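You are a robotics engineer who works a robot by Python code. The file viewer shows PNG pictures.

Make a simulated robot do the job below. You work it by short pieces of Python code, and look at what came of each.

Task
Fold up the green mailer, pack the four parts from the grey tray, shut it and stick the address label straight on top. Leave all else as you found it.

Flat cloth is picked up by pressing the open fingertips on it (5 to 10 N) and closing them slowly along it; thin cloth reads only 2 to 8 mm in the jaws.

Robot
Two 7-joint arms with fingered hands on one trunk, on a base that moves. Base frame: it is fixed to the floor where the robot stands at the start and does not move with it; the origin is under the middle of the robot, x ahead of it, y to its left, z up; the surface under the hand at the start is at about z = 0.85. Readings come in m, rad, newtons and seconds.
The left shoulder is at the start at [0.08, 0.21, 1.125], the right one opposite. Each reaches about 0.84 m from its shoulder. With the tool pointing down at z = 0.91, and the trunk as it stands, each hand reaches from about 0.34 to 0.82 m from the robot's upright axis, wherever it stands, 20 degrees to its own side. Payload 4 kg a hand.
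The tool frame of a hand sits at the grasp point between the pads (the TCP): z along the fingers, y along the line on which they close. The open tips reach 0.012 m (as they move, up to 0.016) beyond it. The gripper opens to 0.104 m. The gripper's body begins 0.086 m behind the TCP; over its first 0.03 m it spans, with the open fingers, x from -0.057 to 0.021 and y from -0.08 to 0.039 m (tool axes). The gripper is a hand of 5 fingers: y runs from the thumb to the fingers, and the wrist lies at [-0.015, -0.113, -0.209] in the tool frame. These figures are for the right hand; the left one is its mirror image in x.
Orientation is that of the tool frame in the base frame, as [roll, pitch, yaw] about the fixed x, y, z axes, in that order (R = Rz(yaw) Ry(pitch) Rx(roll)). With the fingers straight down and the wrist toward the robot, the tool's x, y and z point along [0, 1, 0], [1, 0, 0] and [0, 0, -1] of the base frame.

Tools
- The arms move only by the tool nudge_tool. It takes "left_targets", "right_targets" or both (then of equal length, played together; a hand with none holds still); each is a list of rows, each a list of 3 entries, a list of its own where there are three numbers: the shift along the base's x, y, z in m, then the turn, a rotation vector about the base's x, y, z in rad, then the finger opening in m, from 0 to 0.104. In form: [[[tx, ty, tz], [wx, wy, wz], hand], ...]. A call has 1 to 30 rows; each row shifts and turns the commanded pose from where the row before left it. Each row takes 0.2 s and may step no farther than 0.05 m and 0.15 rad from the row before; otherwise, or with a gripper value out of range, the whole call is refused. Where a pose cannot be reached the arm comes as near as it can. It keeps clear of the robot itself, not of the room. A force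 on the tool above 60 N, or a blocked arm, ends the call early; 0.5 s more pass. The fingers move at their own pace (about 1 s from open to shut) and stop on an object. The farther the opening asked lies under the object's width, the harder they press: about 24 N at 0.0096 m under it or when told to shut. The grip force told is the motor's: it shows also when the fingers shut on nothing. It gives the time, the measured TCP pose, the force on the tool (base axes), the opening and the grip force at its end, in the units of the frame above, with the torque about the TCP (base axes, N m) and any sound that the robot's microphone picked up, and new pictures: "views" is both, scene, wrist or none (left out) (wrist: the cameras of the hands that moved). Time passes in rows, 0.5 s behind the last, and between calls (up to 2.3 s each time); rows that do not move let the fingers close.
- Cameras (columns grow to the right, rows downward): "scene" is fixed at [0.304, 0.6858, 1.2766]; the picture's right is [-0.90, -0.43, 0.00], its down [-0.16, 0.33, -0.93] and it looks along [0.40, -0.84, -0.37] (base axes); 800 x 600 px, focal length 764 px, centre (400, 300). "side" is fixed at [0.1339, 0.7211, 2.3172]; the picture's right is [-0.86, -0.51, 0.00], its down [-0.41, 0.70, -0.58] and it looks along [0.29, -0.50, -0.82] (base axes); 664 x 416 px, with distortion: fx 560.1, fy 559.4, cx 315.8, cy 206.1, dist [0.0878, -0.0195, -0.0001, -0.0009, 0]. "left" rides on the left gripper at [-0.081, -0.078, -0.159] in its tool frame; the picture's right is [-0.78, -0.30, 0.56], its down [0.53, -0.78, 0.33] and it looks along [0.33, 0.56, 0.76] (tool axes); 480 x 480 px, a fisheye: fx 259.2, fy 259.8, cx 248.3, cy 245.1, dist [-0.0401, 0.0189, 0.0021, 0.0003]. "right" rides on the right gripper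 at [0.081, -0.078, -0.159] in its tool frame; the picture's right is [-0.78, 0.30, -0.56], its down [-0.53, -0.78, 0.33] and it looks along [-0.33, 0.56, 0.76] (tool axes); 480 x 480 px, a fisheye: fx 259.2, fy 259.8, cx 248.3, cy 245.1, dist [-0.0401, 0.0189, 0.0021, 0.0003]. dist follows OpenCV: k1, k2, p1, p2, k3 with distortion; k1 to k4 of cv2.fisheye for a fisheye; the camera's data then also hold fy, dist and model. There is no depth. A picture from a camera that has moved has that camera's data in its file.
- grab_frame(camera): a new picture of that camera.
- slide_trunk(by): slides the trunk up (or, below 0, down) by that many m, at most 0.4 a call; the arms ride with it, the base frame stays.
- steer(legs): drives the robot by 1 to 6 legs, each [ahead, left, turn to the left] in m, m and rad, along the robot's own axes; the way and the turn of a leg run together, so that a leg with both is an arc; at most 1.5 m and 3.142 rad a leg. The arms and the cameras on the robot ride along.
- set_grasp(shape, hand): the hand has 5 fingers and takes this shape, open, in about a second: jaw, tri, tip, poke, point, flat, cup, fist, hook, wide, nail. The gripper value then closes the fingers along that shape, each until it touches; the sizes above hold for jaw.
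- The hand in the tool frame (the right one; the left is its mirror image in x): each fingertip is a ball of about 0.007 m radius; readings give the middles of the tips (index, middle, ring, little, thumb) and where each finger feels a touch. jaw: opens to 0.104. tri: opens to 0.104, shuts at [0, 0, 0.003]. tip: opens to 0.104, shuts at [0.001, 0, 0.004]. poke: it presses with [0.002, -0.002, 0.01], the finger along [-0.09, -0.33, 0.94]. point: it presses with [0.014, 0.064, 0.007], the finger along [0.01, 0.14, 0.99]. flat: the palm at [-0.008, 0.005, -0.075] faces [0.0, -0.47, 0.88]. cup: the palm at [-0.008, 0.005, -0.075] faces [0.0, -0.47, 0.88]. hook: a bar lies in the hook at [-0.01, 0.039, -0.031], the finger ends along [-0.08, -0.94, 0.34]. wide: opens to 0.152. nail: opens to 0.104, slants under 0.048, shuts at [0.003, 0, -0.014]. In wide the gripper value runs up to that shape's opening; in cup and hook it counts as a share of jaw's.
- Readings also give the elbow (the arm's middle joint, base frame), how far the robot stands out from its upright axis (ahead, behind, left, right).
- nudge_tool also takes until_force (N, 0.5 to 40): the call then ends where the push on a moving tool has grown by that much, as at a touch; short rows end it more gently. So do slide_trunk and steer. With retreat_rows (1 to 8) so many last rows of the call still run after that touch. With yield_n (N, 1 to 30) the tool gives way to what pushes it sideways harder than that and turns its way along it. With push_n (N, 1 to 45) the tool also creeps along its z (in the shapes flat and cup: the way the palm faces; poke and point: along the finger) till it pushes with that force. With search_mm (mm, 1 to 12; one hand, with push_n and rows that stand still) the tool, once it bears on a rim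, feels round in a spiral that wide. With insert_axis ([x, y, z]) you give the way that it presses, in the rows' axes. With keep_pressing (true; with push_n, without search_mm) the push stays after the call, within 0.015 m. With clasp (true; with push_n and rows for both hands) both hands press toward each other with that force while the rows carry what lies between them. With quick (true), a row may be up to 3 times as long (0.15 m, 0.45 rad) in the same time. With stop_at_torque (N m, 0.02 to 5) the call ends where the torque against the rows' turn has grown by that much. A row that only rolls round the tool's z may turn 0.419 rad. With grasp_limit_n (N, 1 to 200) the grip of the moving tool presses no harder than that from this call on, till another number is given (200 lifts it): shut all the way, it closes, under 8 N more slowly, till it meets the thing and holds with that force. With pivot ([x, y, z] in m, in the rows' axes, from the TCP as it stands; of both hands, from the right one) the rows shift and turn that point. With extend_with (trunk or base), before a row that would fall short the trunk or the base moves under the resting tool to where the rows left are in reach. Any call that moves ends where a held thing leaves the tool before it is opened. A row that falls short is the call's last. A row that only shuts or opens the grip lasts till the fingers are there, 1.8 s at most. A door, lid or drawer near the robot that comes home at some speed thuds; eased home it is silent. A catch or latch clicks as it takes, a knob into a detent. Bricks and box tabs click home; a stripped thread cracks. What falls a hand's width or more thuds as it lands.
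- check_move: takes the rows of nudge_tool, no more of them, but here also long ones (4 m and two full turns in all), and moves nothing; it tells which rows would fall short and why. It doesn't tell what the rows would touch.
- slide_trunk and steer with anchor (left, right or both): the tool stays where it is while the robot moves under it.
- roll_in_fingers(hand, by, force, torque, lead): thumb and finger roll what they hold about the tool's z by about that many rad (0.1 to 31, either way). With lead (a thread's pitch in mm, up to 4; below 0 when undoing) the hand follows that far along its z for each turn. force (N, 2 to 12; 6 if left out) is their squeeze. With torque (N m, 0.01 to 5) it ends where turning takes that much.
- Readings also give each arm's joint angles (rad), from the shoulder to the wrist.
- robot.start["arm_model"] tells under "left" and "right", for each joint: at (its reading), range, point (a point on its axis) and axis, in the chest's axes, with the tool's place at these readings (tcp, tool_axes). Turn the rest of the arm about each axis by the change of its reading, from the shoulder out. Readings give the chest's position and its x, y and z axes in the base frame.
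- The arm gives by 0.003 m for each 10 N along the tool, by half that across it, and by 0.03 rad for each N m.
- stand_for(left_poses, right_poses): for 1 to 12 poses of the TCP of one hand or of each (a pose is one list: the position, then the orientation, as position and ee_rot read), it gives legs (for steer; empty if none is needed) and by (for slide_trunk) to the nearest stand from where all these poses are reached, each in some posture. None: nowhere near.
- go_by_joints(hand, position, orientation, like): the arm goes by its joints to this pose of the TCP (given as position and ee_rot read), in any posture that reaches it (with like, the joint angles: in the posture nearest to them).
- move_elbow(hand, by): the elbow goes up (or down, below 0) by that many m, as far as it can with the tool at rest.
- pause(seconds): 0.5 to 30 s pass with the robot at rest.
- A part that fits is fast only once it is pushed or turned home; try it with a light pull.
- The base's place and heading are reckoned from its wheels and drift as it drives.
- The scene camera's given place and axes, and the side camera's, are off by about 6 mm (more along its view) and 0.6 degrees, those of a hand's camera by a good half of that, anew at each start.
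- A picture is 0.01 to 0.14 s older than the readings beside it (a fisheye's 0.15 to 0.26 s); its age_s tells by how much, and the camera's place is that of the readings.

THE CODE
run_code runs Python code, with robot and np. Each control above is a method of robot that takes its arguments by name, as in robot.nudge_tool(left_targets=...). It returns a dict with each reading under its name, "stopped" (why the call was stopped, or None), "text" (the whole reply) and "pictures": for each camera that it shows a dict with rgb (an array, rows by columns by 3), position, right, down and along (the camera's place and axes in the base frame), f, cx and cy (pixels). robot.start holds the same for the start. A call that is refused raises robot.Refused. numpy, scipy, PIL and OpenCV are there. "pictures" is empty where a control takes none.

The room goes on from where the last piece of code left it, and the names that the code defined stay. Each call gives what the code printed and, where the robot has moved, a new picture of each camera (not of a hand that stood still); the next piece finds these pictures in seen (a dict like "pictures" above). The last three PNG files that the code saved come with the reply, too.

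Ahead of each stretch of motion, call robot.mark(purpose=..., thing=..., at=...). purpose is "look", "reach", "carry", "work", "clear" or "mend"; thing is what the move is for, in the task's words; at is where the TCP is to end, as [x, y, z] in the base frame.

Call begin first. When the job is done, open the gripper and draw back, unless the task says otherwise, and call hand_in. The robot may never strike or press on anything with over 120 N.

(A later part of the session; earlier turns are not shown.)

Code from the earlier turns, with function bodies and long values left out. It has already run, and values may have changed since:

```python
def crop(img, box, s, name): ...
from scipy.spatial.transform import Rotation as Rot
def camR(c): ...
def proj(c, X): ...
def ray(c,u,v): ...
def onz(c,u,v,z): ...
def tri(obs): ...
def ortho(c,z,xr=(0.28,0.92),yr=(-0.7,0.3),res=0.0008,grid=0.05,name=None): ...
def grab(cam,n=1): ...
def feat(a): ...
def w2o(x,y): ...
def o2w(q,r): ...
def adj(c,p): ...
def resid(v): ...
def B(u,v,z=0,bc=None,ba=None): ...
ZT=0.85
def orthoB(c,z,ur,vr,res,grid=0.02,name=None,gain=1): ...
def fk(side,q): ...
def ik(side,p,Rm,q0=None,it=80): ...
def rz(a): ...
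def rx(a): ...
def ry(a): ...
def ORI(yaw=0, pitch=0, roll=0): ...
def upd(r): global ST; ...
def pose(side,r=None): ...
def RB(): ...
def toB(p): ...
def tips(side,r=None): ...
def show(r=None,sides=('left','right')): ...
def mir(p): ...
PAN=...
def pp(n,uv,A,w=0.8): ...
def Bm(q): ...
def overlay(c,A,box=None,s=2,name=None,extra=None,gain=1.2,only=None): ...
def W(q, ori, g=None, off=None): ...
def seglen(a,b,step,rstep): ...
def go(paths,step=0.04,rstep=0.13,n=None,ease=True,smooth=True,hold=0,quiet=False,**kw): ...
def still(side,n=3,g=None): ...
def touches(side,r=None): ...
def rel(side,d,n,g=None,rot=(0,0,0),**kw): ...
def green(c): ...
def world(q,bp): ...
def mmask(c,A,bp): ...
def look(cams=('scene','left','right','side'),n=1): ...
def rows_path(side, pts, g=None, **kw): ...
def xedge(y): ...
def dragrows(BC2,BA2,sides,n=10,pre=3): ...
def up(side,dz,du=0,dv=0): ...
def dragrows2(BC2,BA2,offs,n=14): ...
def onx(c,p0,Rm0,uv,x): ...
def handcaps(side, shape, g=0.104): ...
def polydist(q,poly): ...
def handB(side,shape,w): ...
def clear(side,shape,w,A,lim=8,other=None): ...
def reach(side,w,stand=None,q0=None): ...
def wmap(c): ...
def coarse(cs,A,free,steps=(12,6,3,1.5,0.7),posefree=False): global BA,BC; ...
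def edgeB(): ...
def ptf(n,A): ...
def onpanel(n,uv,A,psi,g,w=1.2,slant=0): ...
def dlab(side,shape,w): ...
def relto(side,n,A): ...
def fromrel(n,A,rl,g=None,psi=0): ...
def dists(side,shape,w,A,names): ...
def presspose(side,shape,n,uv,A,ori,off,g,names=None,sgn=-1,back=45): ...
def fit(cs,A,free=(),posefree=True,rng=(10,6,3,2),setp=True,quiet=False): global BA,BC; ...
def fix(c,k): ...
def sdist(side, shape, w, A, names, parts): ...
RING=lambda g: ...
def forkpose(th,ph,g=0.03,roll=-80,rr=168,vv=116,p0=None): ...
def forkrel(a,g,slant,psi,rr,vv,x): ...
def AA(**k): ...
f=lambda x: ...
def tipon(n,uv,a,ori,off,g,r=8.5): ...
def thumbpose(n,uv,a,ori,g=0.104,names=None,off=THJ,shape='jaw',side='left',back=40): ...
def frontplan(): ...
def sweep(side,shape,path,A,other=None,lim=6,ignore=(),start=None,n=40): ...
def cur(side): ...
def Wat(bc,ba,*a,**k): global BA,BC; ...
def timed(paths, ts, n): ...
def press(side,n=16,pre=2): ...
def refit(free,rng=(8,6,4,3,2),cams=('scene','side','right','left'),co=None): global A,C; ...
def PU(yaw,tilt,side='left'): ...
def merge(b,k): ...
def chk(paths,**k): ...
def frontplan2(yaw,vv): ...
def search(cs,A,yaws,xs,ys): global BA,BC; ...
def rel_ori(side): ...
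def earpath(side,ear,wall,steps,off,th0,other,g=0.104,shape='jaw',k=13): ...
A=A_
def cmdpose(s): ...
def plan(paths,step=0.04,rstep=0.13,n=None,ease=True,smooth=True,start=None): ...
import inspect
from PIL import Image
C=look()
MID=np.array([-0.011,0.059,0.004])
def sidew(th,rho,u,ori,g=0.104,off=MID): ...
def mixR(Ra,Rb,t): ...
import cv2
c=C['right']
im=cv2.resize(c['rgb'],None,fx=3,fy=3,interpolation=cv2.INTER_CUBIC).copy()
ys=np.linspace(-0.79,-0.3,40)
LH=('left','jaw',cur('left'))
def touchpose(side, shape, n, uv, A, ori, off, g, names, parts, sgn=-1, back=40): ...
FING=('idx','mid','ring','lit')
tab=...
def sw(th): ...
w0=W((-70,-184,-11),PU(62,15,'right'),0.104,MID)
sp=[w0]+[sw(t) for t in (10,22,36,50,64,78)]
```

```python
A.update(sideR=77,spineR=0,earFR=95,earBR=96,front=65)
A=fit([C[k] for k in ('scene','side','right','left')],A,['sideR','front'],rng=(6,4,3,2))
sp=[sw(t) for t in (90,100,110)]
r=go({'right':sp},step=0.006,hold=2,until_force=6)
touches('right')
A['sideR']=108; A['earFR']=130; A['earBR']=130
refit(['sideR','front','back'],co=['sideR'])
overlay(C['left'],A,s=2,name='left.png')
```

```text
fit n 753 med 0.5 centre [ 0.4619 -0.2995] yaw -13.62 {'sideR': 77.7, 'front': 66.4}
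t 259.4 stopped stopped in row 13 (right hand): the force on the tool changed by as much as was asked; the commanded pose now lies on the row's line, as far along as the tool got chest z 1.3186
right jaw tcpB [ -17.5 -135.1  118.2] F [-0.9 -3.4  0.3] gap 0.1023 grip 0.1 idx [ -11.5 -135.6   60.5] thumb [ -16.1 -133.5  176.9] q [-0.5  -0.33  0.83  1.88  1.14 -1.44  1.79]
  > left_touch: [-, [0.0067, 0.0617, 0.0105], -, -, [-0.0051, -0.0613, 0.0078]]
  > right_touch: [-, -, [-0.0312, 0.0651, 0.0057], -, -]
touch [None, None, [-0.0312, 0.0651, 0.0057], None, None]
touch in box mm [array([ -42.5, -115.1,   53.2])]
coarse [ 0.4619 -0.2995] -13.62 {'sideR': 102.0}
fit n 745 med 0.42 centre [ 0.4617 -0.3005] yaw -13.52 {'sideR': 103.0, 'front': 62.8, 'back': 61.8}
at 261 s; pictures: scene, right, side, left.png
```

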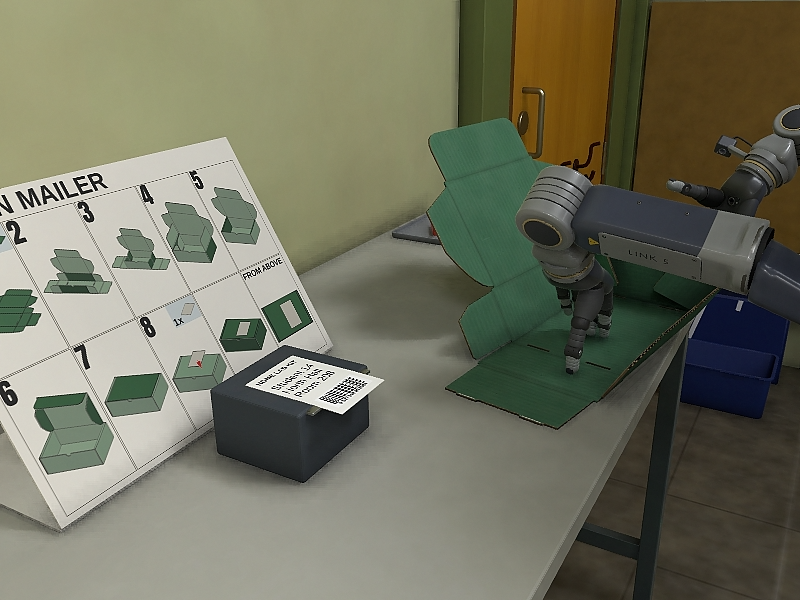

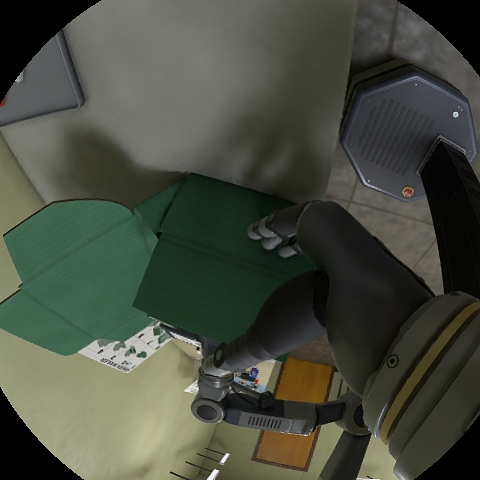

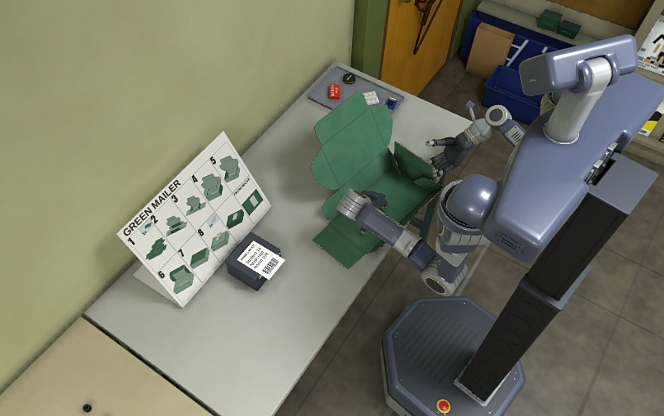

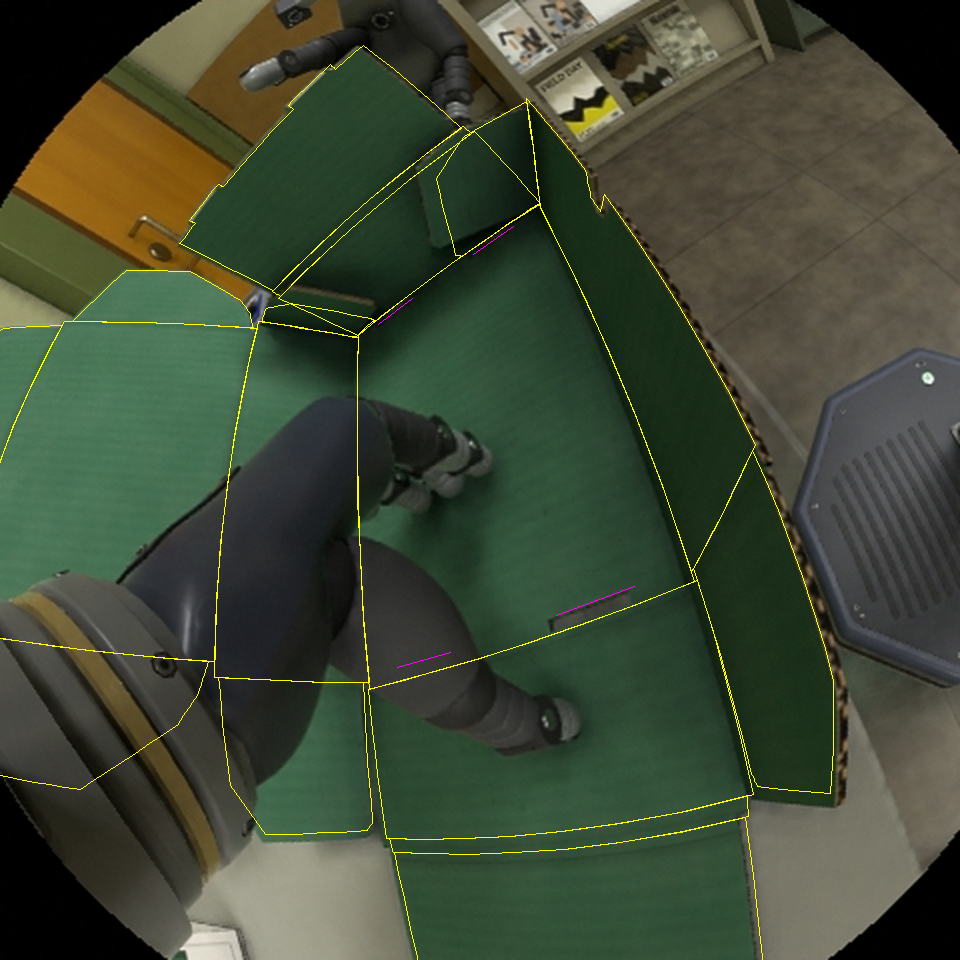

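```python
for j in robot.start['arm_model']['left']['joints'] if 'joints' in robot.start['arm_model']['left'] else []: print(j['range'])
print(robot.start['arm_model']['left'].keys())
def IDX(g,side): return np.array([0.006*(1 if side=='right' else -1),0.007+g/2,0.003])
def THB(g): return np.array([0,-0.008-g/2,0.002])
def MIDG(g,side): return np.array([-0.011*(1 if side=='right' else -1),0.007+g/2,0.004])
A.update(front=61,back=62)
for yaw in (0,-20,-35):
  for p in (-8,-15,-22):
    for uf in (-15,):
        w=W((uf,45,9.5),(yaw,p,0),0.104,MIDG(0.104,'left'))
        a=AA(sideR=58)
        print(yaw,p,uf,reach('left',w),clear('left','jaw',w,a,lim=12))
```

```text
dict_keys(['at', 'range', 'point', 'axis', 'slides', 'tcp', 'tool_axes'])
0 -8 -15 e0.000 q[-0.6 -0.1 -0.2  1.8 -0.4 -1.4  0.8] front:th1 -11; front:th0 -4; floor:mid1 -0; floor:idx1 1; table:mid1 2; table:idx1 3; floor:ring1 3; front:th2 6; table:ring1 6;
0 -15 -15 e0.000 q[-0.6  0.  -0.1  1.8 -0.2 -1.5  0.7] front:th1 -10; front:th2 -5; floor:mid1 -0; floor:idx1 1; table:mid1 2; table:idx1 3; floor:ring1 3; table:ring1 6; front:th0 10;
0 -22 -15 e0.000 q[-0.6  0.1 -0.   1.8 -0.2 -1.6  0.6] front:th2 -9; front:th1 -4; floor:mid1 -0; floor:idx1 1; table:mid1 2; table:idx1 3; floor:ring1 3; table:ring1 5;
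-20 -8 -15 e0.000 q[-0.5 -0.2 -0.1  1.9 -0.1 -1.2  0.3] front:th1 -10; front:th0 -4; floor:mid1 -0; floor:idx1 1; table:mid1 2; table:idx1 3; front:th2 3; floor:ring1 3; table:ring1 6;
-20 -15 -15 e0.000 q[-0.5 -0.  -0.1  1.9 -0.1 -1.4  0.2] front:th1 -10; front:th2 -7; floor:mid1 -0; floor:idx1 1; table:mid1 2; table:idx1 3; floor:ring1 3; table:ring1 6; front:th0 10;
-20 -22 -15 e0.000 q[-0.6  0.1 -0.   1.8 -0.1 -1.6  0.2] front:th2 -7; front:th1 -2; floor:mid1 -0; floor:idx1 1; table:mid1 2; table:idx1 3; floor:ring1 3; table:ring1 5;
-35 -8 -15 e0.000 q[-0.5 -0.2 -0.   1.9  0.1 -1.2 -0.2] front:th1 -11; front:th2 -6; floor:mid1 -0; floor:idx1 1; table:mid1 2; front:th0 3; table:idx1 3; floor:ring1 3; table:ring1 6; earFL:th1 11;
-35 -15 -15 e0.000 q[-0.5 -0.1 -0.   1.9  0.1 -1.4 -0.1] front:th2 -9; front:th1 -5; floor:mid1 -0; floor:idx1 1; table:mid1 2; table:idx1 3; floor:ring1 3; table:ring1 6;
-35 -22 -15 e0.000 q[-0.5  0.1  0.   1.8  0.  -1.6 -0.1] front:th2 -7; floor:mid1 -0; floor:idx1 1; table:mid1 2; table:idx1 3; floor:ring1 3; front:th1 5; table:ring1 5; earFL:th2 12;
at 261 s; pictures: none, as the robot has not moved
```

```python
from scipy.optimize import least_squares
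def parts_d(side,shape,w,a,panels):
    Xw,X,Rr,Nn=handB(side,shape,w); out={}
    for n in panels:
        Rp,tp=ptf(n,a); q=(X-tp)@Rp; out[n]=(polydist(q,PAN[n][3])-Rr,q)
    dx=np.maximum(0,xedge(Xw[:,1])-Xw[:,0])*1e3; out['table']=(np.hypot(dx,np.maximum(X[:,2],0))-Rr+np.minimum(X[:,2],0)*(dx==0),X)
    return out,np.array(Nn),X,Rr
def solve(side,w0,a,contacts=(),points=(),panels=None,margin=4,wrot=0.15,wg=0.02,Rpri=None,shape='jaw',other=None,gmax=0.104,wpos=0.0):
    # contacts: (part prefixes, panels, gap mm); points: (offset fn of g, target box mm, weights)
    panels=panels or list(PAN); Rpri=w0[1] if Rpri is None else Rpri
    if other is not None: _,X2,R2,_=handB(*other); X2=X2[::3]; R2=R2[::3]
    def un(x): return (w0[0]+RB()@x[:3]*1e-3,Rot.from_rotvec(np.radians(x[3:6])).as_matrix()@w0[1],float(np.clip(w0[2]+x[6]*1e-3,0,gmax)))
    Nn=np.array(handB(side,shape,w0)[3]); grp=sorted(set(Nn))
    def f(x):
        w=un(x); D,Nn,X,Rr=parts_d(side,shape,w,a,panels); r=[]
        for pre,pl,gap in contacts:
            m=np.array([k.startswith(pre) for k in Nn]); r.append(3*(min(D[p][0][m].min() for p in pl)-gap))
        for p,(d,q) in D.items():
            for k in grp:
                if any(k.startswith(pre) and p in pl for pre,pl,_ in contacts): continue
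                r.append(1.5*max(0,margin-d[Nn==k].min()))
        for off,t,wt in points: r+=list((toB(w[0]+w[1]@off(w[2]))*1e3-np.array(t))*np.array(wt))
        if other is not None: r.append(max(0,15-(np.linalg.norm(X[::2,None]-X2[None],axis=-1)-Rr[::2,None]-R2[None]).min()))
        r+=list(wrot*np.degrees(Rot.from_matrix(w[1]@Rpri.T).as_rotvec())); r+=[wg*x[6],2*max(0,(w0[2]-gmax)*1e3+x[6])]; r+=list(wpos*x[:3])
        return np.array(r)
    s=least_squares(f,np.zeros(7),diff_step=None,x_scale=1.0,max_nfev=40,jac=lambda x:(lambda f0:np.stack([(f(x+0.2*e)-f0)/0.2 for e in np.eye(7)],1))(f(x)))
    return un(s.x)
def desc(side,w,a,lim=6,other=None,shape='jaw'):
    Rb=RB().T@w[1]; t=lambda o:np.round(toB(w[0]+w[1]@o)*1e3).astype(int)
    print(' g%.0f th%s idx%s ring%s z%s y%s'%(w[2]*1e3,t(THB(w[2])),t(IDX(w[2],side)),t(np.array([-0.028 if side=='right' else 0.028,0.008+w[2]/2,0])),np.round(Rb[:,2],2),np.round(Rb[:,1],2)),reach(side,w),'\n    ',clear(side,shape,w,a,lim=lim,other=other))
a=AA(sideR=58)
for uf in (-30,-38,-45):
    w=W((uf,45,9.5),(-12,-24,0),0.104,MIDG(0.104,'left')); desc('left',w,a,10)
for g in (0.07,0.06,0.055,0.05,0.045,0.04):
    w=W((-38,45,9.5),(-12,-24,0),g,MIDG(g,'left')); print(g,sdist('left','jaw',w,AA(front=87),['front'],{'th':-1}))
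```

```text
g104 th[-138   57   60] idx[-33  28  10] ring[-24  61  13] z[-0.4   0.08 -0.91] y[ 0.89 -0.19 -0.41] e0.000 q[-0.6  0.1 -0.   1.8 -0.1 -1.7  0.4] 
     front:th1 -1; floor:mid1 -0; floor:idx1 1; front:th2 1; table:mid1 2; floor:ring1 3; table:idx1 3; table:ring1 5;
 g104 th[-146   57   60] idx[-41  28  10] ring[-32  61  13] z[-0.4   0.08 -0.91] y[ 0.89 -0.19 -0.41] e0.000 q[-0.6  0.  -0.1  1.8 -0.1 -1.7  0.4] 
     floor:mid1 -0; floor:idx1 1; table:mid1 2; floor:ring1 3; table:idx1 3; front:th1 5; table:ring1 5; front:th2 8;
 g104 th[-153   57   60] idx[-48  28  10] ring[-39  61  13] z[-0.4   0.08 -0.91] y[ 0.89 -0.19 -0.41] e0.000 q[-0.6  0.  -0.1  1.8 -0.1 -1.7  0.4] 
     floor:mid1 -0; floor:idx1 1; table:mid1 2; floor:ring1 3; table:idx1 3; table:ring1 5;
0.07 {'th': (np.float64(0.46862124158800356), 'front', np.str_('th0'), array([-168.,   42.,   -7.]))}
0.06 {'th': (np.float64(-4.471523592014188), 'front', np.str_('th1'), array([-158.,   42.,   -5.]))}
0.055 {'th': (np.float64(-7.766561864592991), 'front', np.str_('th1'), array([-157.,   42.,   -2.]))}
0.05 {'th': (np.float64(-10.620076686543795), 'front', np.str_('th1'), array([-155.,   41.,    1.]))}
0.045 {'th': (np.float64(-14.71395872923706), 'front', np.str_('th1'), array([-154.,   40.,    4.]))}
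0.04 {'th': (np.float64(-17.67127533718238), 'front', np.str_('th1'), array([-152.,   40.,    7.]))}
at 261 s; pictures: none, as the robot has not moved
```

```python
LW=W((-40,50,9.5),(-12,-24,0),0.068,MIDG(0.068,'left')); LH2=('left','jaw',LW)
def RZY(z,y):
    z=np.array(z,float); z/=np.linalg.norm(z); y=np.array(y,float); y-=z*(y@z); y/=np.linalg.norm(y); return np.c_[np.cross(y,z),y,z]
def SA(side,psi,back,front=87,S='R',**k):
    d=dict(A); d.update({'side'+S:side,'spine'+S:psi/2,'inner'+S:psi/2,'back':back,'front':front,'earF'+S:90,'earB'+S:90}); d.update(k); return d
def innerpt(a,u,d,S='R',off=8.5):
    sg=-1 if S=='R' else 1; Rp,tp=ptf('inner'+S,a); return pp('inner'+S,[(u,sg*(204+d))],a,1.2)[0]-Rp[:,2]*off
PN=['floor','front','back','lid','dustR','earBR','earFR','sideR','spineR','innerR','tuck']
INN=['innerR','spineR']; BK=['back','earBR']
RINGG=lambda g:np.array([-0.028,0.008+g/2,0.0]); MIDR=lambda g:MIDG(g,'right')
def guess(th,fi,z):
    th=np.array(th,float); fi=np.array(fi,float); g=min(0.104,(np.linalg.norm(fi-th)-15)*1e-3); return W(th,RZY(z,fi-th),g,THB(g))
ST3={}
a=SA(90,0,87); t=innerpt(a,20,35); w=guess(t,(95,-104,50),(-0.2,1,-0.1))
for psi,u,d in ((0,20,35),(20,22,40),(45,25,45),(70,28,50),(95,30,52),(115,32,52),(130,32,52)):
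    a=SA(90,psi,87); t=innerpt(a,u,d)
    if psi>=45: w=guess(t,(92,-100,50),(0.1+psi/500,1,-psi/170))
    w=solve('right',w,a,contacts=[(('th',),INN,0),(FING,BK,0)],points=[(THB,t,(0.05,0.3,0.3)),(MIDR,(92,-100,45),(0.02,0.4,0.15))],panels=PN,other=LH2,wrot=0.08)
    ST3[psi]=w; print(psi); desc('right',w,a,6,LH2)
```

```text
0
 g91 th[  22 -132  117] idx[103 -95  60] ring[  89 -110   32] z[-0.48  0.87 -0.13] y[ 0.74  0.32 -0.59] e0.000 q[ 0.4  0.5  0.   1.   1.  -1.8  0.2] 
     innerR:th2 -0; back:ring1 0; earBR:ring1 2; sideR:ring1 4; sideR:lit1 4; back:mid1 5;
20
 g87 th[  25 -117  121] idx[104 -93  62] ring[  89 -110   36] z[-0.43  0.88 -0.23] y[ 0.75  0.2  -0.63] e0.000 q[ 0.4  0.4 -0.   1.1  1.  -1.7  0.3] 
     innerR:th2 -0; back:ring1 0; earBR:ring1 2; sideR:ring1 4; dustR:th0 4; sideR:lit1 4; back:mid1 5;
45
 g95 th[ 10 -98 116] idx[ 101 -114   54] ring[  82 -133   33] z[-0.17  0.86 -0.48] y[ 0.79 -0.17 -0.59] e0.000 q[ 0.4  0.2 -0.1  1.6  0.7 -1.5  0.6] 
     innerR:th2 0; earBR:mid1 1; back:mid1 1; sideR:ring1 2; sideR:mid1 2; dustR:palm 4; dustR:idx0 4; back:ring1 5; earBR:ring1 5;
70
 g73 th[ 28 -75 105] idx[  95 -109   58] ring[  72 -116   34] z[ 0.21  0.91 -0.37] y[ 0.71 -0.4  -0.58] e0.000 q[ 0.4 -0.1 -0.2  1.7  0.7 -1.1  0.9] 
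     sideR:ring1 -8; back:mid1 -8; earBR:mid1 -7; sideR:mid1 -6; earBR:ring1 -6; back:ring1 -1; earBR:idx1 -1; innerR:th2 -1; back:idx1 -1; sideR:idx1 -0; sideR:lit1 2; spineR:idx1 4; dustR:idx0 5; earBR:lit1 5; dustR:idx1 6;
95
 g64 th[ 33 -70  84] idx[  98 -100   53] ring[  78 -113   28] z[ 0.19  0.86 -0.47] y[ 0.79 -0.42 -0.45] e0.000 q[ 0.4 -0.1 -0.2  1.7  0.6 -1.   0.7] 
     sideR:ring1 -8; earBR:ring1 -7; back:ring1 -7; earBR:mid1 -5; back:mid1 -5; sideR:mid1 -5; sideR:lit1 -1; innerR:th2 -0; earBR:idx1 0; back:idx1 1; sideR:idx1 1; sideR:idx0 1; dustR:idx0 2; earBR:lit1 2; back:idx0 3; earBR:idx0 3; spineR:idx0 3; spineR:idx1 5; innerR:th1 5; dustR:idx1 6;
115
 g85 th[ 13 -72  70] idx[106 -95  42] ring[  93 -113   16] z[ 0.08  0.87 -0.49] y[ 0.91 -0.27 -0.33] e0.000 q[ 0.4 -0.1 -0.1  1.6  0.8 -1.   0.4] 
     innerR:th1 -0; spineR:th0 0; innerR:th0 0; sideR:ring1 1; earBR:ring1 1; back:ring1 1; spineR:th1 2; innerR:th2 2; sideR:lit1 3; earBR:idx0 3; sideR:idx0 3; back:idx0 3; dustR:idx0 4; dustR:palm 4; earBR:mid1 4; sideR:mid1 4; back:mid1 5; earBR:idx1 5; sideR:th0 5; back:idx1 5; sideR:idx1 5; back:lit1 6;
130
 g83 th[ 20 -62  58] idx[110 -98  39] ring[  96 -116   14] z[ 0.21  0.79 -0.58] y[ 0.88 -0.41 -0.24] e0.000 q[ 0.4 -0.2 -0.2  1.7  0.6 -0.8  0.5] 
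     spineR:th0 -0; innerR:th0 -0; sideR:idx0 1; back:idx0 1; earBR:idx0 1; sideR:ring1 2; dustR:idx0 2; spineR:idx0 3; earBR:idx1 3; back:idx1 3; earBR:ring1 4; innerR:th1 4; back:ring1 4; spineR:th1 4; dustR:palm 4; sideR:idx1 4; sideR:mid1 5; sideR:th0 5; earBR:mid1 5; back:mid1 5; sideR:lit1 5; table:lit1 5; sideR:mid0 6;
at 261 s; pictures: none, as the robot has not moved
```

```python
IDXL=lambda g:IDX(g,'left'); IDXR=lambda g:IDX(g,'right')
PNL=['floor','front','back','lid','dustL','earBL','earFL','sideL','spineL','innerL']
# left: thumb on the left side panel, index behind the back wall's left end
a=SA(58,0,87,62,earBL=5)
w=guess((25,160,9.8),(89,122,50),(0,-0.7,-0.7))
w=solve('left',w,a,contacts=[(('th',),['sideL'],0),(FING,['back','earBL'],0)],points=[(THB,(25,160,9.8),(0.1,0.05,0)),(IDXL,(89,120,50),(0.02,0.3,0.2))],panels=PNL,margin=6,wrot=0.1)
desc('left',w,a,10); LB1=w
th0=toB(w[0]+w[1]@THB(w[2]))*1e3
a=SA(58,0,62,62,earBL=-9)
w=solve('left',(w[0],w[1],0.1),a,contacts=[(FING,['back','earBL'],5)],points=[(THB,th0,(2,2,2)),(IDXL,(120,122,48),(0.0,0.2,0.2))],panels=[p for p in PNL if p!='sideL'],margin=2.5,wrot=0.1)
desc('left',w,a,10); LB0=w
```

```text
g76 th[ 26 169  12] idx[ 92 120  51] ring[114 140  35] z[-0.05 -0.68 -0.73] y[ 0.77 -0.49  0.4 ] e0.000 q[-0.1  0.3  0.6  1.1  1.1 -1.5 -1.2] 
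     earBL:idx0 -0; sideL:th2 1; earBL:idx1 1; back:idx1 2; table:th2 3;
 g100 th[ 17 175   7] idx[101 114  55] ring[124 134  39] z[-0.05 -0.68 -0.73] y[ 0.77 -0.5   0.4 ] e0.000 q[-0.1  0.3  0.6  1.1  1.  -1.5 -1.2] 
     earBL:ring1 -8; earBL:mid1 -8; earBL:ring0 -7; sideL:th2 -4; back:idx1 -3; earBL:lit1 -3; earBL:lit0 -2; table:th2 -1; earBL:idx1 -1; back:mid1 1; earBL:mid0 3; lid:idx1 9;
at 261 s; pictures: none, as the robot has not moved
```

```python
FW=['front','earFR']; ST4={}
for psi,u,d,z in ((0,-15,42,(0.55,0.7,-0.4)),(20,-15,45,(0.5,0.7,-0.5)),(45,-15,48,(0.4,0.7,-0.6)),(70,-15,50,(0.25,0.65,-0.7)),(95,-15,52,(0.15,0.5,-0.85)),(115,-15,52,(0.05,0.35,-0.93)),(135,-15,52,(0,0.2,-1))):
    a=SA(90,psi,87); t=innerpt(a,u,d)
    w=guess((-92,-100,52),t+np.array([0,0,6]),z)
    w=solve('right',w,a,contacts=[(('th',),FW,0),(FING,INN,0)],points=[(THB,(-90,-98,52),(0.02,0.4,0.25)),(MIDR,t,(0.05,0.15,0.15))],panels=PN,margin=6,wrot=0.12)
    ST4[psi]=w; print(psi); desc('right',w,a,8)
```

```text
0
 g99 th[ -92 -100   52] idx[ -10 -117  129] ring[   2 -142  110] z[ 0.56  0.72 -0.42] y[ 0.73 -0.19  0.65] e0.000 q[ 0.9 -0.6 -0.1  1.6  1.7 -1.4 -1.4] 
     innerR:idx1 -7; innerR:mid1 -4; front:th2 1; earFR:th1 3; front:th1 3; earFR:th2 6; sideR:th1 7;
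20
 g97 th[ -92 -100   52] idx[ -11 -102  130] ring[   4 -128  114] z[ 0.51  0.7  -0.5 ] y[ 0.74 -0.06  0.67] e0.000 q[ 0.8 -0.6 -0.1  1.7  1.7 -1.3 -1.5] 
     innerR:idx1 -7; innerR:mid1 -3; front:th2 1; front:th1 2; earFR:th1 3; earFR:th2 5; sideR:th1 6;
45
 g94 th[-91 -98  52] idx[-16 -83 131] ring[   2 -108  117] z[ 0.44  0.72 -0.54] y[0.71 0.1  0.7 ] e0.000 q[ 0.7 -0.5 -0.   1.7  1.6 -1.4 -1.5] 
     innerR:idx1 -0; front:th2 0; front:th1 1; innerR:mid1 2; earFR:th1 2; earFR:th2 5; sideR:th1 6;
70
 g86 th[-92 -98  52] idx[-19 -64 113] ring[  1 -89 101] z[ 0.28  0.67 -0.69] y[0.76 0.29 0.59] e0.000 q[ 0.5 -0.4  0.   1.8  1.4 -1.3 -1.3] 
     innerR:mid1 -0; front:th1 0; innerR:ring1 1; front:th2 2; earFR:th1 2; innerR:idx1 4; earFR:th2 5; sideR:th1 6; spineR:th1 7;
95
 g80 th[-94 -98  52] idx[-20 -53  92] ring[ -1 -80  84] z[ 0.18  0.49 -0.85] y[0.81 0.42 0.41] e0.000 q[ 0.3 -0.5  0.   1.9  1.1 -1.1 -1.1] 
     innerR:ring1 -0; front:th1 0; front:th2 3; innerR:mid1 3; earFR:th1 5; innerR:th1 7; innerR:lit1 7;
115
 g71 th[ -92 -100   52] idx[-18 -61  69] ring[ -2 -91  62] z[ 0.05  0.35 -0.93] y[0.9  0.39 0.2 ] e0.000 q[ 0.2 -0.4 -0.   2.   0.7 -1.1 -0.7] 
     innerR:ring1 -8; innerR:lit1 -8; spineR:lit1 -5; innerR:mid1 -4; front:th1 -3; front:th2 -0; sideR:lit1 2; earFR:th1 3; innerR:th1 4; spineR:th1 5; earFR:th2 6; innerR:th2 7; innerR:idx1 7; sideR:th1 7;
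135
 g67 th[ -93 -100   52] idx[-17 -69  57] ring[  -6 -101   54] z[ 0.    0.19 -0.98] y[0.95 0.31 0.06] e0.000 q[ 0.1 -0.4 -0.1  2.1  0.3 -1.  -0.3] 
     innerR:ring1 -7; spineR:lit1 -7; sideR:lit1 -6; innerR:lit1 -4; innerR:mid1 -3; front:th1 -3; earFR:lit1 0; front:th2 0; spineR:ring1 1; earBR:lit1 3; spineR:ring0 5; innerR:ring0 5; innerR:th1 5; earFR:th1 7; spineR:th1 7; innerR:th2 8; sideR:ring1 8; earFR:ring1 8;
at 261 s; pictures: none, as the robot has not moved
```

```python
def signed(q,n,Rr,sg,depth=30):
    d=polydist(q,PAN[n][3]); zz=(q[:,2]-1.2)*sg; inside=d<=np.abs(q[:,2]-1.2)-1.2+1e-6
    return np.where(inside&(zz<0)&(zz>-depth),zz-1.2,d)-Rr
def solve(side,w0,a,contacts=(),points=(),panels=None,margin=4,wrot=0.15,wg=0.02,Rpri=None,shape='jaw',other=None,gmax=0.104,sides=()):
    # contacts: (part prefixes, panels, gap mm, face); sides: (parts, panels, face) signed clearance
    panels=panels or list(PAN); Rpri=w0[1] if Rpri is None else Rpri
    if other is not None: _,X2,R2,_=handB(*other); X2=X2[::3]; R2=R2[::3]
    def un(x): return (w0[0]+RB()@x[:3]*1e-3,Rot.from_rotvec(np.radians(x[3:6])).as_matrix()@w0[1],float(np.clip(w0[2]+x[6]*1e-3,0,gmax)))
    def f(x):
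        w=un(x); D,Nn,X,Rr=parts_d(side,shape,w,a,panels); r=[]; grp=sorted(set(Nn)); M={k:Nn==k for k in grp}
        mk=lambda pre:np.any([M[k] for k in grp if k.startswith(pre)],0)
        for pre,pl,gap,sg in contacts:
            m=mk(pre); r.append(3*(min(signed(D[p][1][m],p,Rr[m],sg).min() for p in pl)-gap))
        for pre,pl,sg in sides:
            m=mk(pre); r.append(2*max(0,margin-min(signed(D[p][1][m],p,Rr[m],sg).min() for p in pl)))
        for p,(d,q) in D.items():
            for k in grp:
                if any(k.startswith(c[0]) and p in c[1] for c in contacts): continue
                r.append(1.2*max(0,margin-d[M[k]].min()))
        for off,t,wt in points: r+=list((toB(w[0]+w[1]@off(w[2]))*1e3-np.array(t))*np.array(wt))
        if other is not None: r.append(max(0,15-(np.linalg.norm(X[::2,None]-X2[None],axis=-1)-Rr[::2,None]-R2[None]).min()))
        r+=list(wrot*np.degrees(Rot.from_matrix(w[1]@Rpri.T).as_rotvec())); r+=[wg*x[6],2*max(0,(w0[2]-gmax)*1e3+x[6])]
        return np.array(r)
    s=least_squares(f,np.zeros(7)+0.01,x_scale=5.0,max_nfev=60,method='lm',jac=lambda x:np.stack([(f(x+0.3*e)-f(x-0.3*e))/0.6 for e in np.eye(7)],1))
    return un(s.x)
import time; t0=time.time()
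for psi,u,d,z in ((0,-22,42,(0.55,0.75,-0.35)),(20,-22,45,(0.5,0.72,-0.45)),(45,-24,48,(0.35,0.7,-0.6)),(70,-27,50,(0.15,0.62,-0.75)),(95,-30,52,(0.05,0.45,-0.9)),(115,-33,54,(0.05,0.25,-0.96)),(135,-36,54,(0.08,0.05,-1))):
    a=SA(90,psi,87); t=innerpt(a,u,d)
    w=guess((-97,-106,52),innerpt(a,u,d,off=20),z)
    w=solve('right',w,a,contacts=[(('th',),FW,0,-1),(FING,INN,0,-1)],points=[(THB,(-90,-104,52),(0.02,0.5,0.25)),(MIDR,t,(0.08,0.15,0.15))],panels=PN,margin=5,wrot=0.12)
    ST4[psi]=w; print(psi); desc('right',w,a,7)
print(time.time()-t0)
```

```text
0
 g94 th[ -91 -104   53] idx[ -22 -131  134] ring[  -8 -154  112] z[ 0.61  0.76 -0.24] y[ 0.64 -0.29  0.71] e0.000 q[ 1.  -0.5 -0.1  1.4  1.8 -1.5 -1.5] 
     innerR:idx1 -0; front:th2 0; earFR:th1 4; front:th1 5; earFR:th2 5; sideR:th1 7;
20
 g93 th[ -91 -104   53] idx[ -24 -111  137] ring[  -7 -135  121] z[ 0.55  0.75 -0.37] y[ 0.64 -0.1   0.76] e0.000 q[ 0.9 -0.5 -0.1  1.5  1.8 -1.5 -1.6] 
     innerR:idx1 -0; front:th2 0; earFR:th1 3; front:th1 4; earFR:th2 4; sideR:th1 6; innerR:mid1 7;
45
 g86 th[ -91 -104   53] idx[-27 -84 129] ring[  -7 -109  118] z[ 0.44  0.72 -0.53] y[0.66 0.15 0.74] e0.000 q[ 0.7 -0.5 -0.   1.6  1.6 -1.4 -1.5] 
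     innerR:idx1 -0; front:th2 0; earFR:th1 2; front:th1 2; innerR:mid1 2; earFR:th2 4; sideR:th1 5;
70
 g80 th[ -91 -103   53] idx[-28 -62 112] ring[ -6 -87 104] z[ 0.29  0.62 -0.73] y[0.7  0.38 0.6 ] e0.000 q[ 0.5 -0.4  0.   1.8  1.4 -1.3 -1.4] 
     innerR:mid1 -0; front:th1 0; front:th2 1; earFR:th1 1; innerR:idx1 2; innerR:ring1 3; earFR:th2 3; sideR:th1 5; spineR:th1 7;
95
 g69 th[ -92 -104   53] idx[-36 -53  90] ring[-13 -77  84] z[ 0.15  0.48 -0.86] y[0.71 0.55 0.43] e0.000 q[ 0.3 -0.4  0.   1.9  1.1 -1.3 -1.2] 
     innerR:ring1 -0; front:th1 0; earFR:th1 1; innerR:mid1 2; front:th2 2; earFR:th2 4; sideR:th1 5; spineR:th1 6;
115
 g61 th[ -93 -104   52] idx[-40 -51  70] ring[-17 -76  68] z[ 0.09  0.24 -0.97] y[0.74 0.63 0.23] e0.000 q[ 0.1 -0.4  0.   2.   0.8 -1.2 -0.9] 
     innerR:ring1 -0; front:th1 0; front:th2 2; innerR:mid1 3; earFR:th1 4; innerR:lit1 6; earFR:th2 6; innerR:th1 7;
135
 g53 th[ -93 -104   51] idx[-43 -57  51] ring[-21 -83  55] z[ 0.03 -0.01 -1.  ] y[0.78 0.62 0.02] e0.000 q[ 0.  -0.4 -0.1  2.1  0.3 -1.2 -0.6] 
     innerR:ring1 -0; front:th1 0; front:th2 2; innerR:lit1 3; innerR:mid1 6; earFR:th1 7;
12.999876260757446
at 261 s; pictures: none, as the robot has not moved
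```

```python
for TH0 in ((45,160,10),(45,140,10)):
  res={}
  for back,gap,ear in ((62,5,-9),(75,0,-5),(88,0,0)):
    a=SA(58,0,back,62,earBL=ear); ub=79+55/np.tan(np.radians(back))+10+gap
    w=guess(TH0,(ub+12,118,50),(-0.15,-0.7,-0.7))
    w=solve('left',w,a,contacts=[(FING,['back','earBL'],gap,-1)],points=[(THB,TH0,(1,1,2)),(IDXL,(ub,116,50),(0.0,0.3,0.2))],panels=[p for p in PNL if p!='sideL'],margin=2,wrot=0.1,sides=[(('idx0','mid0','ring0','lit0','palm'),['earBL'],-1)])
    res[back]=w; print(TH0,back); desc('left',w,a,9)
```

```text
(45, 160, 10) 62
 g94 th[ 45 160  10] idx[137 116  50] ring[155 136  29] z[-0.06 -0.75 -0.66] y[ 0.87 -0.37  0.33] e0.000 q[-0.1  0.4  0.7  1.   1.  -1.5 -1. ] 
     sideL:th2 -1; table:th2 2; earBL:idx0 5; dustL:idx0 6; earBL:idx1 6; dustL:idx1 7;
(45, 160, 10) 75
 g74 th[ 45 160  10] idx[111 116  49] ring[133 134  30] z[-0.1  -0.75 -0.66] y[ 0.79 -0.46  0.41] e0.000 q[-0.1  0.4  0.8  0.9  1.  -1.6 -1.2] 
     sideL:th2 -1; earBL:idx0 1; table:th2 2; earBL:idx1 3;
(45, 160, 10) 88
 g58 th[ 45 160  10] idx[ 89 116  49] ring[115 131  32] z[-0.12 -0.73 -0.67] y[ 0.66 -0.56  0.49] e0.000 q[-0.1  0.5  0.8  0.9  0.9 -1.7 -1.4] 
     sideL:th2 -1; back:idx1 0; earBL:idx1 1; table:th2 2; earBL:idx0 3;
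(45, 140, 10) 62
 g96 th[ 45 140  10] idx[146 115  49] ring[159 138  28] z[ 0.07 -0.77 -0.63] y[ 0.93 -0.18  0.32] e0.000 q[-0.2  0.2  0.6  1.1  1.2 -1.2 -0.9] 
     sideL:th2 -1; table:th2 2; earBL:idx0 5; earBL:mid0 6; dustL:idx0 7; earBL:idx1 8; dustL:idx1 9;
(45, 140, 10) 75
 g75 th[ 45 140  10] idx[123 115  49] ring[139 136  28] z[ 0.06 -0.79 -0.61] y[ 0.89 -0.23  0.39] e0.000 q[-0.2  0.2  0.7  1.1  1.2 -1.3 -1. ] 
     sideL:th2 -1; earBL:idx0 1; table:th2 2; earBL:mid0 7; earBL:idx1 7; earBL:palm 8;
(45, 140, 10) 88
 g47 th[ 45 140  10] idx[ 89 114  46] ring[111 127  24] z[-0.1  -0.87 -0.47] y[ 0.77 -0.37  0.52] e0.000 q[-0.1  0.5  0.9  0.7  1.  -1.7 -1.3] 
     sideL:th2 -1; back:idx1 0; earBL:idx1 1; table:th2 2; earBL:idx0 2; earBL:palm 3; sideL:th1 5; innerL:flange 7; table:th1 8;
at 261 s; pictures: none, as the robot has not moved
```

```python
TH0=(45,163,10); LBs={}
for back,gap,ear in ((61,6,-9),(75,0,-5),(88,0,0)):
    a=SA(58,0,back,62,earBL=ear); ub=79+55/np.tan(np.radians(back))+10+gap
    w=guess(TH0,(ub+12,118,54),(-0.15,-0.7,-0.7))
    w=solve('left',w,a,contacts=[(FING,['back','earBL'],gap,-1)],points=[(THB,TH0,(1,1,2)),(IDXL,(ub,116,54),(0.0,0.3,0.3))],panels=[p for p in PNL if p!='sideL'],margin=4,wrot=0.1,sides=[(('idx0','mid0','ring0','lit0','palm'),['earBL'],-1)])
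    LBs[back]=w; print(back); desc('left',w,a,9)
a0=SA(58,0,61,61,earBL=-9,earFR=95,earBR=96)
w=LBs[61]; sh=lambda w,d,g=None:(w[0]+RB()@np.array(d)*1e-3,w[1],w[2] if g is None else g)
lp=[up('left',35),(sh(w,(-70,60,85))[0],mixR(pose('left')[1],w[1],0.55),0.104),sh(w,(-8,92,62),0.104),sh(w,(2,55,28),0.102),sh(w,(0,8,5))]
sweep('left','jaw',lp[1:],a0,lim=10,start=lp[0])
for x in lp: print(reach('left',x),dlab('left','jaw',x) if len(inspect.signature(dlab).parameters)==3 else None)
```

```text
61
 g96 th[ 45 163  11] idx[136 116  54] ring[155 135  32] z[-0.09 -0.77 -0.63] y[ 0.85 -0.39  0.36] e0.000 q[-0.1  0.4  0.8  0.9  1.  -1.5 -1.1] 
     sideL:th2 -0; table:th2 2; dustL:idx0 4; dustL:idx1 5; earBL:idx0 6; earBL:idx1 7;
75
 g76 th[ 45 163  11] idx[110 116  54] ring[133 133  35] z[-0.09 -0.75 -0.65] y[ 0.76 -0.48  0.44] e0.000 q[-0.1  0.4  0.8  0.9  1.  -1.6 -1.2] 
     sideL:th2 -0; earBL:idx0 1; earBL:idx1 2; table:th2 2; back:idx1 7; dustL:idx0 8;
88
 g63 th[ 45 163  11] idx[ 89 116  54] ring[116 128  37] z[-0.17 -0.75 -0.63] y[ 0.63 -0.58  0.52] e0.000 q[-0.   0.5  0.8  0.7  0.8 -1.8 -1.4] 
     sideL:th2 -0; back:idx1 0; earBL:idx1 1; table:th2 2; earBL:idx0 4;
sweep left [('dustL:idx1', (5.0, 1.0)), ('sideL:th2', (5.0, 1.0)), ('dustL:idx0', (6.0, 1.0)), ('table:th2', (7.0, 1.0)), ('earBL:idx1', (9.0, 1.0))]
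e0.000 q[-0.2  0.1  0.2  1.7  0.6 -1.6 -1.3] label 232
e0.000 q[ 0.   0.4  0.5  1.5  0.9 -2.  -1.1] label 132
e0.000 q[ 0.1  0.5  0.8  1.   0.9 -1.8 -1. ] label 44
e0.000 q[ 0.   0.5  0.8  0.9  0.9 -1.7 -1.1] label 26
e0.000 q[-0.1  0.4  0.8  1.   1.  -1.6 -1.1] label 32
at 261 s; pictures: none, as the robot has not moved
```

```python
TH0=(56,160,10); LBs={}
for back,gap,ear,zz in ((61,6,-9,(0.0,-0.7,-0.7)),(75,0,-5,(-0.03,-0.66,-0.75)),(88,0,0,(-0.08,-0.62,-0.78))):
    a=SA(58,0,back,62,earBL=ear); ub=79+55/np.tan(np.radians(back))+10+gap
    w=guess(TH0,(ub+14,118,52),zz)
    w=solve('left',w,a,contacts=[(FING,['back','earBL'],gap,-1)],points=[(THB,TH0,(1,1,2)),(IDXL,(ub,116,52),(0.0,0.3,0.3))],panels=[p for p in PNL if p!='sideL'],margin=4,wrot=0.15,sides=[(('idx0','mid0','ring0','lit0','palm'),['earBL'],-1)])
    LBs[back]=w; print(back,dlab('left','jaw',w),np.round(w[0]+w[1]@np.array([0.015,-0.113,-0.209]),3)); desc('left',w,a,9)
w=LBs[61]
lp=[up('left',35),(sh(w,(-80,45,85))[0],mixR(pose('left')[1],w[1],0.55),0.104),sh(w,(-18,80,66),0.104),sh(w,(-2,45,32),0.102),sh(w,(0,8,6))]
sweep('left','jaw',lp[1:],a0,lim=10,start=lp[0])
for x in lp: print(reach('left',x),dlab('left','jaw',x))
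# right: start pose at the leaning inner panel
a=SA(58,0,61,61); t=innerpt(a,-45,40)
RS0=solve('right',W(innerpt(a,-45,40,off=30),RZY((0.6,0.78,-0.15),(0.64,-0.35,0.68)),0.104,IDXR(0.104)),a,contacts=[(FING,INN,8,-1)],points=[(IDXR,innerpt(a,-45,40,off=18),(0.3,0.2,0.2))],panels=PN,margin=8,wrot=0.4,wg=1)
desc('right',RS0,a,14)
```

```text
61 label 38 [0.567 0.035 0.966]
 g83 th[ 56 160  11] idx[134 117  51] ring[154 137  31] z[-0.06 -0.75 -0.66] y[ 0.84 -0.4   0.38] e0.000 q[-0.1  0.4  0.8  1.   1.  -1.5 -1.1] 
     sideL:th2 -0; table:th2 2; dustL:idx0 4; dustL:idx1 5; earBL:idx0 6; earBL:idx1 7;
75 label 44 [0.559 0.037 0.97 ]
 g66 th[ 56 160  11] idx[110 116  52] ring[134 135  37] z[-0.01 -0.7  -0.72] y[ 0.72 -0.5   0.48] e0.000 q[-0.1  0.4  0.7  1.   1.  -1.5 -1.3] 
     sideL:th2 -0; earBL:idx0 1; earBL:idx1 2; table:th2 2; dustL:idx0 4; dustL:idx1 6; back:idx1 7;
88 label 14 [0.595 0.043 0.955]
 g53 th[ 56 160  11] idx[ 89 115  51] ring[118 128  37] z[-0.12 -0.72 -0.69] y[ 0.56 -0.62  0.55] e0.000 q[-0.   0.5  0.8  0.8  0.9 -1.8 -1.5] 
     sideL:th2 -0; back:idx1 0; earBL:idx1 1; table:th2 2; earBL:idx0 4; earBL:th0 6;
sweep left [('dustL:idx1', (2.0, 0.88)), ('dustL:idx0', (5.0, 1.0)), ('sideL:th2', (6.0, 1.0)), ('earBL:idx1', (8.0, 1.0)), ('table:th2', (8.0, 1.0))]
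e0.000 q[-0.2  0.1  0.2  1.7  0.6 -1.6 -1.3] label 232
e0.000 q[ 0.   0.3  0.5  1.5  0.9 -1.9 -1.1] label 143
e0.000 q[ 0.1  0.5  0.8  1.1  0.9 -1.8 -1. ] label 56
e0.000 q[-0.   0.4  0.8  1.   0.9 -1.6 -1.1] label 38
e0.000 q[-0.1  0.4  0.8  1.   1.  -1.5 -1.1] label 36
 g104 th[-118 -162    9] idx[ -45 -201   95] ring[ -30 -221   72] z[ 0.6   0.78 -0.15] y[ 0.64 -0.36  0.68] e0.000 q[ 1.  -0.3  0.1  1.1  1.8 -1.8 -1.5] 
     innerR:idx1 8;
at 261 s; pictures: none, as the robot has not moved
```

```python
TH0=(43,157,10); LBs={}; WRL=lambda g:np.array([0.015,-0.113,-0.209])
for back,gap,ear,zz in ((61,6,-9,(-0.03,-0.73,-0.68)),(75,0,-5,(-0.03,-0.7,-0.71)),(88,0,0,(-0.02,-0.68,-0.73))):
    a=SA(58,0,back,62,earBL=ear); ub=79+55/np.tan(np.radians(back))+10+gap
    w=guess(TH0,(ub+14,118,52),zz)
    w=solve('left',w,a,contacts=[(FING,['back','earBL'],gap,-1)],points=[(THB,TH0,(1,1,2)),(IDXL,(ub,116,50),(0.0,0.3,0.3)),(WRL,(-8,340,135),(0.12,0,0.05))],panels=[p for p in PNL if p!='sideL'],margin=5,wrot=0.1,sides=[(('idx0','mid0','ring0','lit0','palm'),['earBL'],-1)])
    LBs[back]=w; print(back,dlab('left','jaw',w),np.round(w[0]+w[1]@np.array([0.015,-0.113,-0.209]),3)); desc('left',w,a,9)
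w=LBs[61]
lp=[up('left',35),(sh(w,(-75,45,85))[0],mixR(pose('left')[1],w[1],0.55),0.104),sh(w,(-12,86,60),0.104),sh(w,(0,50,26),0.104),sh(w,(0,8,5))]
sweep('left','jaw',lp[1:],a0,lim=10,start=lp[0])
for x in lp: print(reach('left',x),dlab('left','jaw',x))
Rc=pose('right')[1]
rp1=[sw(88),sw(68),sh(sw(56),(-8,-14,0))]
rp2=[(sh(RS0,(-25,-30,35))[0],mixR(rp1[-1][1],RS0[1],0.5),0.104),sh(RS0,(-6,-12,0)),RS0]
sweep('right','jaw',rp2,a0,lim=10,start=rp1[-1])
chk({'right':rp1+rp2,'left':lp})
```

```text
61 label 72 [0.537 0.024 0.982]
 g98 th[ 43 157  11] idx[142 118  49] ring[158 142  30] z[ 0.01 -0.71 -0.7 ] y[ 0.9  -0.3   0.31] e0.000 q[-0.2  0.3  0.6  1.2  1.1 -1.3 -0.9] 
     sideL:th2 0; table:th2 3; dustL:idx0 5; earBL:idx0 6; dustL:idx1 6; earBL:idx1 8;
75 label 71 [0.533 0.028 0.981]
 g78 th[ 43 157  11] idx[117 116  50] ring[136 138  34] z[ 0.02 -0.68 -0.73] y[ 0.83 -0.4   0.39] e0.000 q[-0.2  0.2  0.6  1.2  1.1 -1.4 -1.1] 
     sideL:th2 0; earBL:idx0 2; table:th2 3; earBL:idx1 3; dustL:idx0 6; earBL:mid0 8;
88 label 65 [0.534 0.035 0.975]
 g61 th[ 43 157  11] idx[ 95 115  50] ring[118 136  36] z[ 0.04 -0.67 -0.74] y[ 0.73 -0.49  0.48] e0.000 q[-0.1  0.2  0.6  1.1  1.1 -1.5 -1.3] 
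     sideL:th2 -0; earBL:idx0 2; table:th2 3; earBL:idx1 3; back:idx1 5; dustL:idx0 6;
sweep left [('sideL:th2', (5.0, 1.0)), ('dustL:idx0', (6.0, 1.0)), ('dustL:idx1', (7.0, 1.0)), ('table:th2', (8.0, 1.0)), ('earBL:idx0', (10.0, 1.0)), ('earBL:idx1', (10.0, 1.0))]
e0.000 q[-0.2  0.1  0.2  1.7  0.6 -1.6 -1.3] label 232
e0.000 q[-0.   0.3  0.5  1.6  0.9 -1.8 -1. ] label 150
e0.000 q[ 0.   0.4  0.7  1.3  1.  -1.6 -0.9] label 65
e0.000 q[-0.1  0.3  0.7  1.2  1.  -1.5 -0.9] label 56
e0.000 q[-0.2  0.3  0.6  1.2  1.1 -1.3 -0.9] label 69
sweep right [('innerR:idx1', (8.0, 1.0))]
26 rows: every row is in reach
at 263 s; pictures: scene, right, side
```

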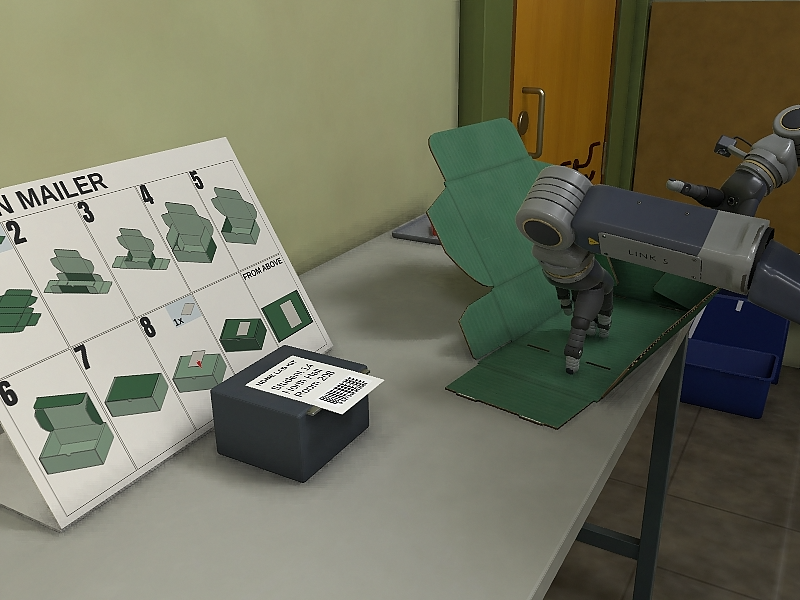

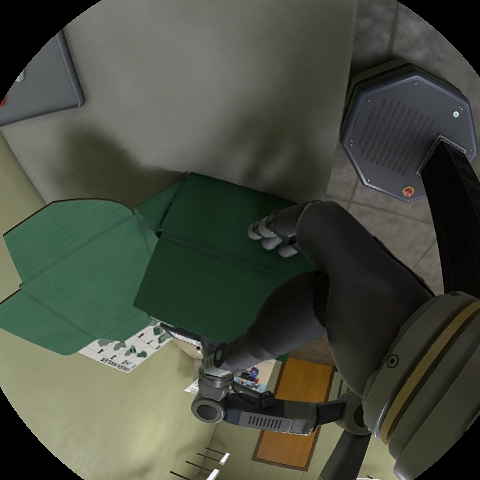

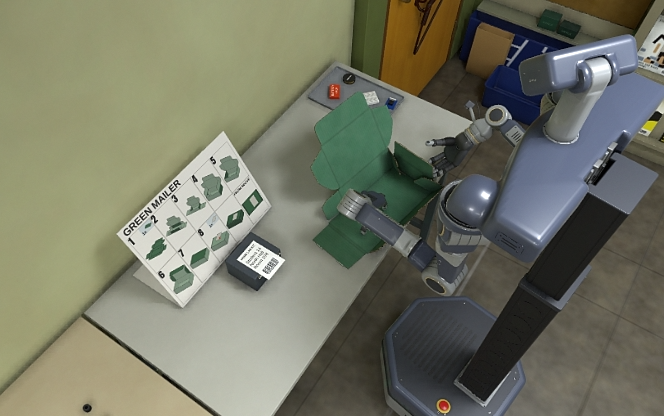

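```python
robot.mark(purpose='reach',thing='green mailer: right inner wall and back wall',at=[float(x) for x in RS0[0]])
r=go({'right':rp1},step=0.02,quiet=True)
r=go({'right':rp2[:2],'left':lp[:3]},step=0.03)
A.update(sideR=58,earFR=95,earBR=96)
refit(['sideR','front','back','lid','earBL'],co=['sideR','back','front'])
overlay(C['left'],A,s=2,name='left.png')
overlay(C['right'],A,s=2,name='right.png')
```

```text
t 270.8 stopped None chest z 1.3178
right jaw tcpB [ -87.1 -195.5   51.1] F [ 0.6  0.2 -0.4] gap 0.1023 grip 0.0 idx [ -51.6 -211.3   94.3] thumb [-123.3 -172.8   10.9] q [ 0.4  -0.32  0.45  1.08  2.1  -1.65 -1.51]
left jaw tcpB [ 80.  231.8  87.4] F [-0.4 -0.4 -0.4] gap 0.1018 grip 0.1 idx [129.2 205.9 106.8] thumb [ 27.4 250.   68.5] q [-0.2   0.53  1.18  1.24  0.64 -1.81 -1.01]
coarse [ 0.4617 -0.3005] -13.52 {'sideR': 52.0, 'back': 62.0, 'front': 61.0}
fit n 913 med 0.48 centre [ 0.4624 -0.2988] yaw -13.7 {'sideR': 52.9, 'front': 58.6, 'back': 63.4, 'lid': -7.2, 'earBL': -8.7}
at 271 s; pictures: scene, right, left, side, left.png, right.png
```

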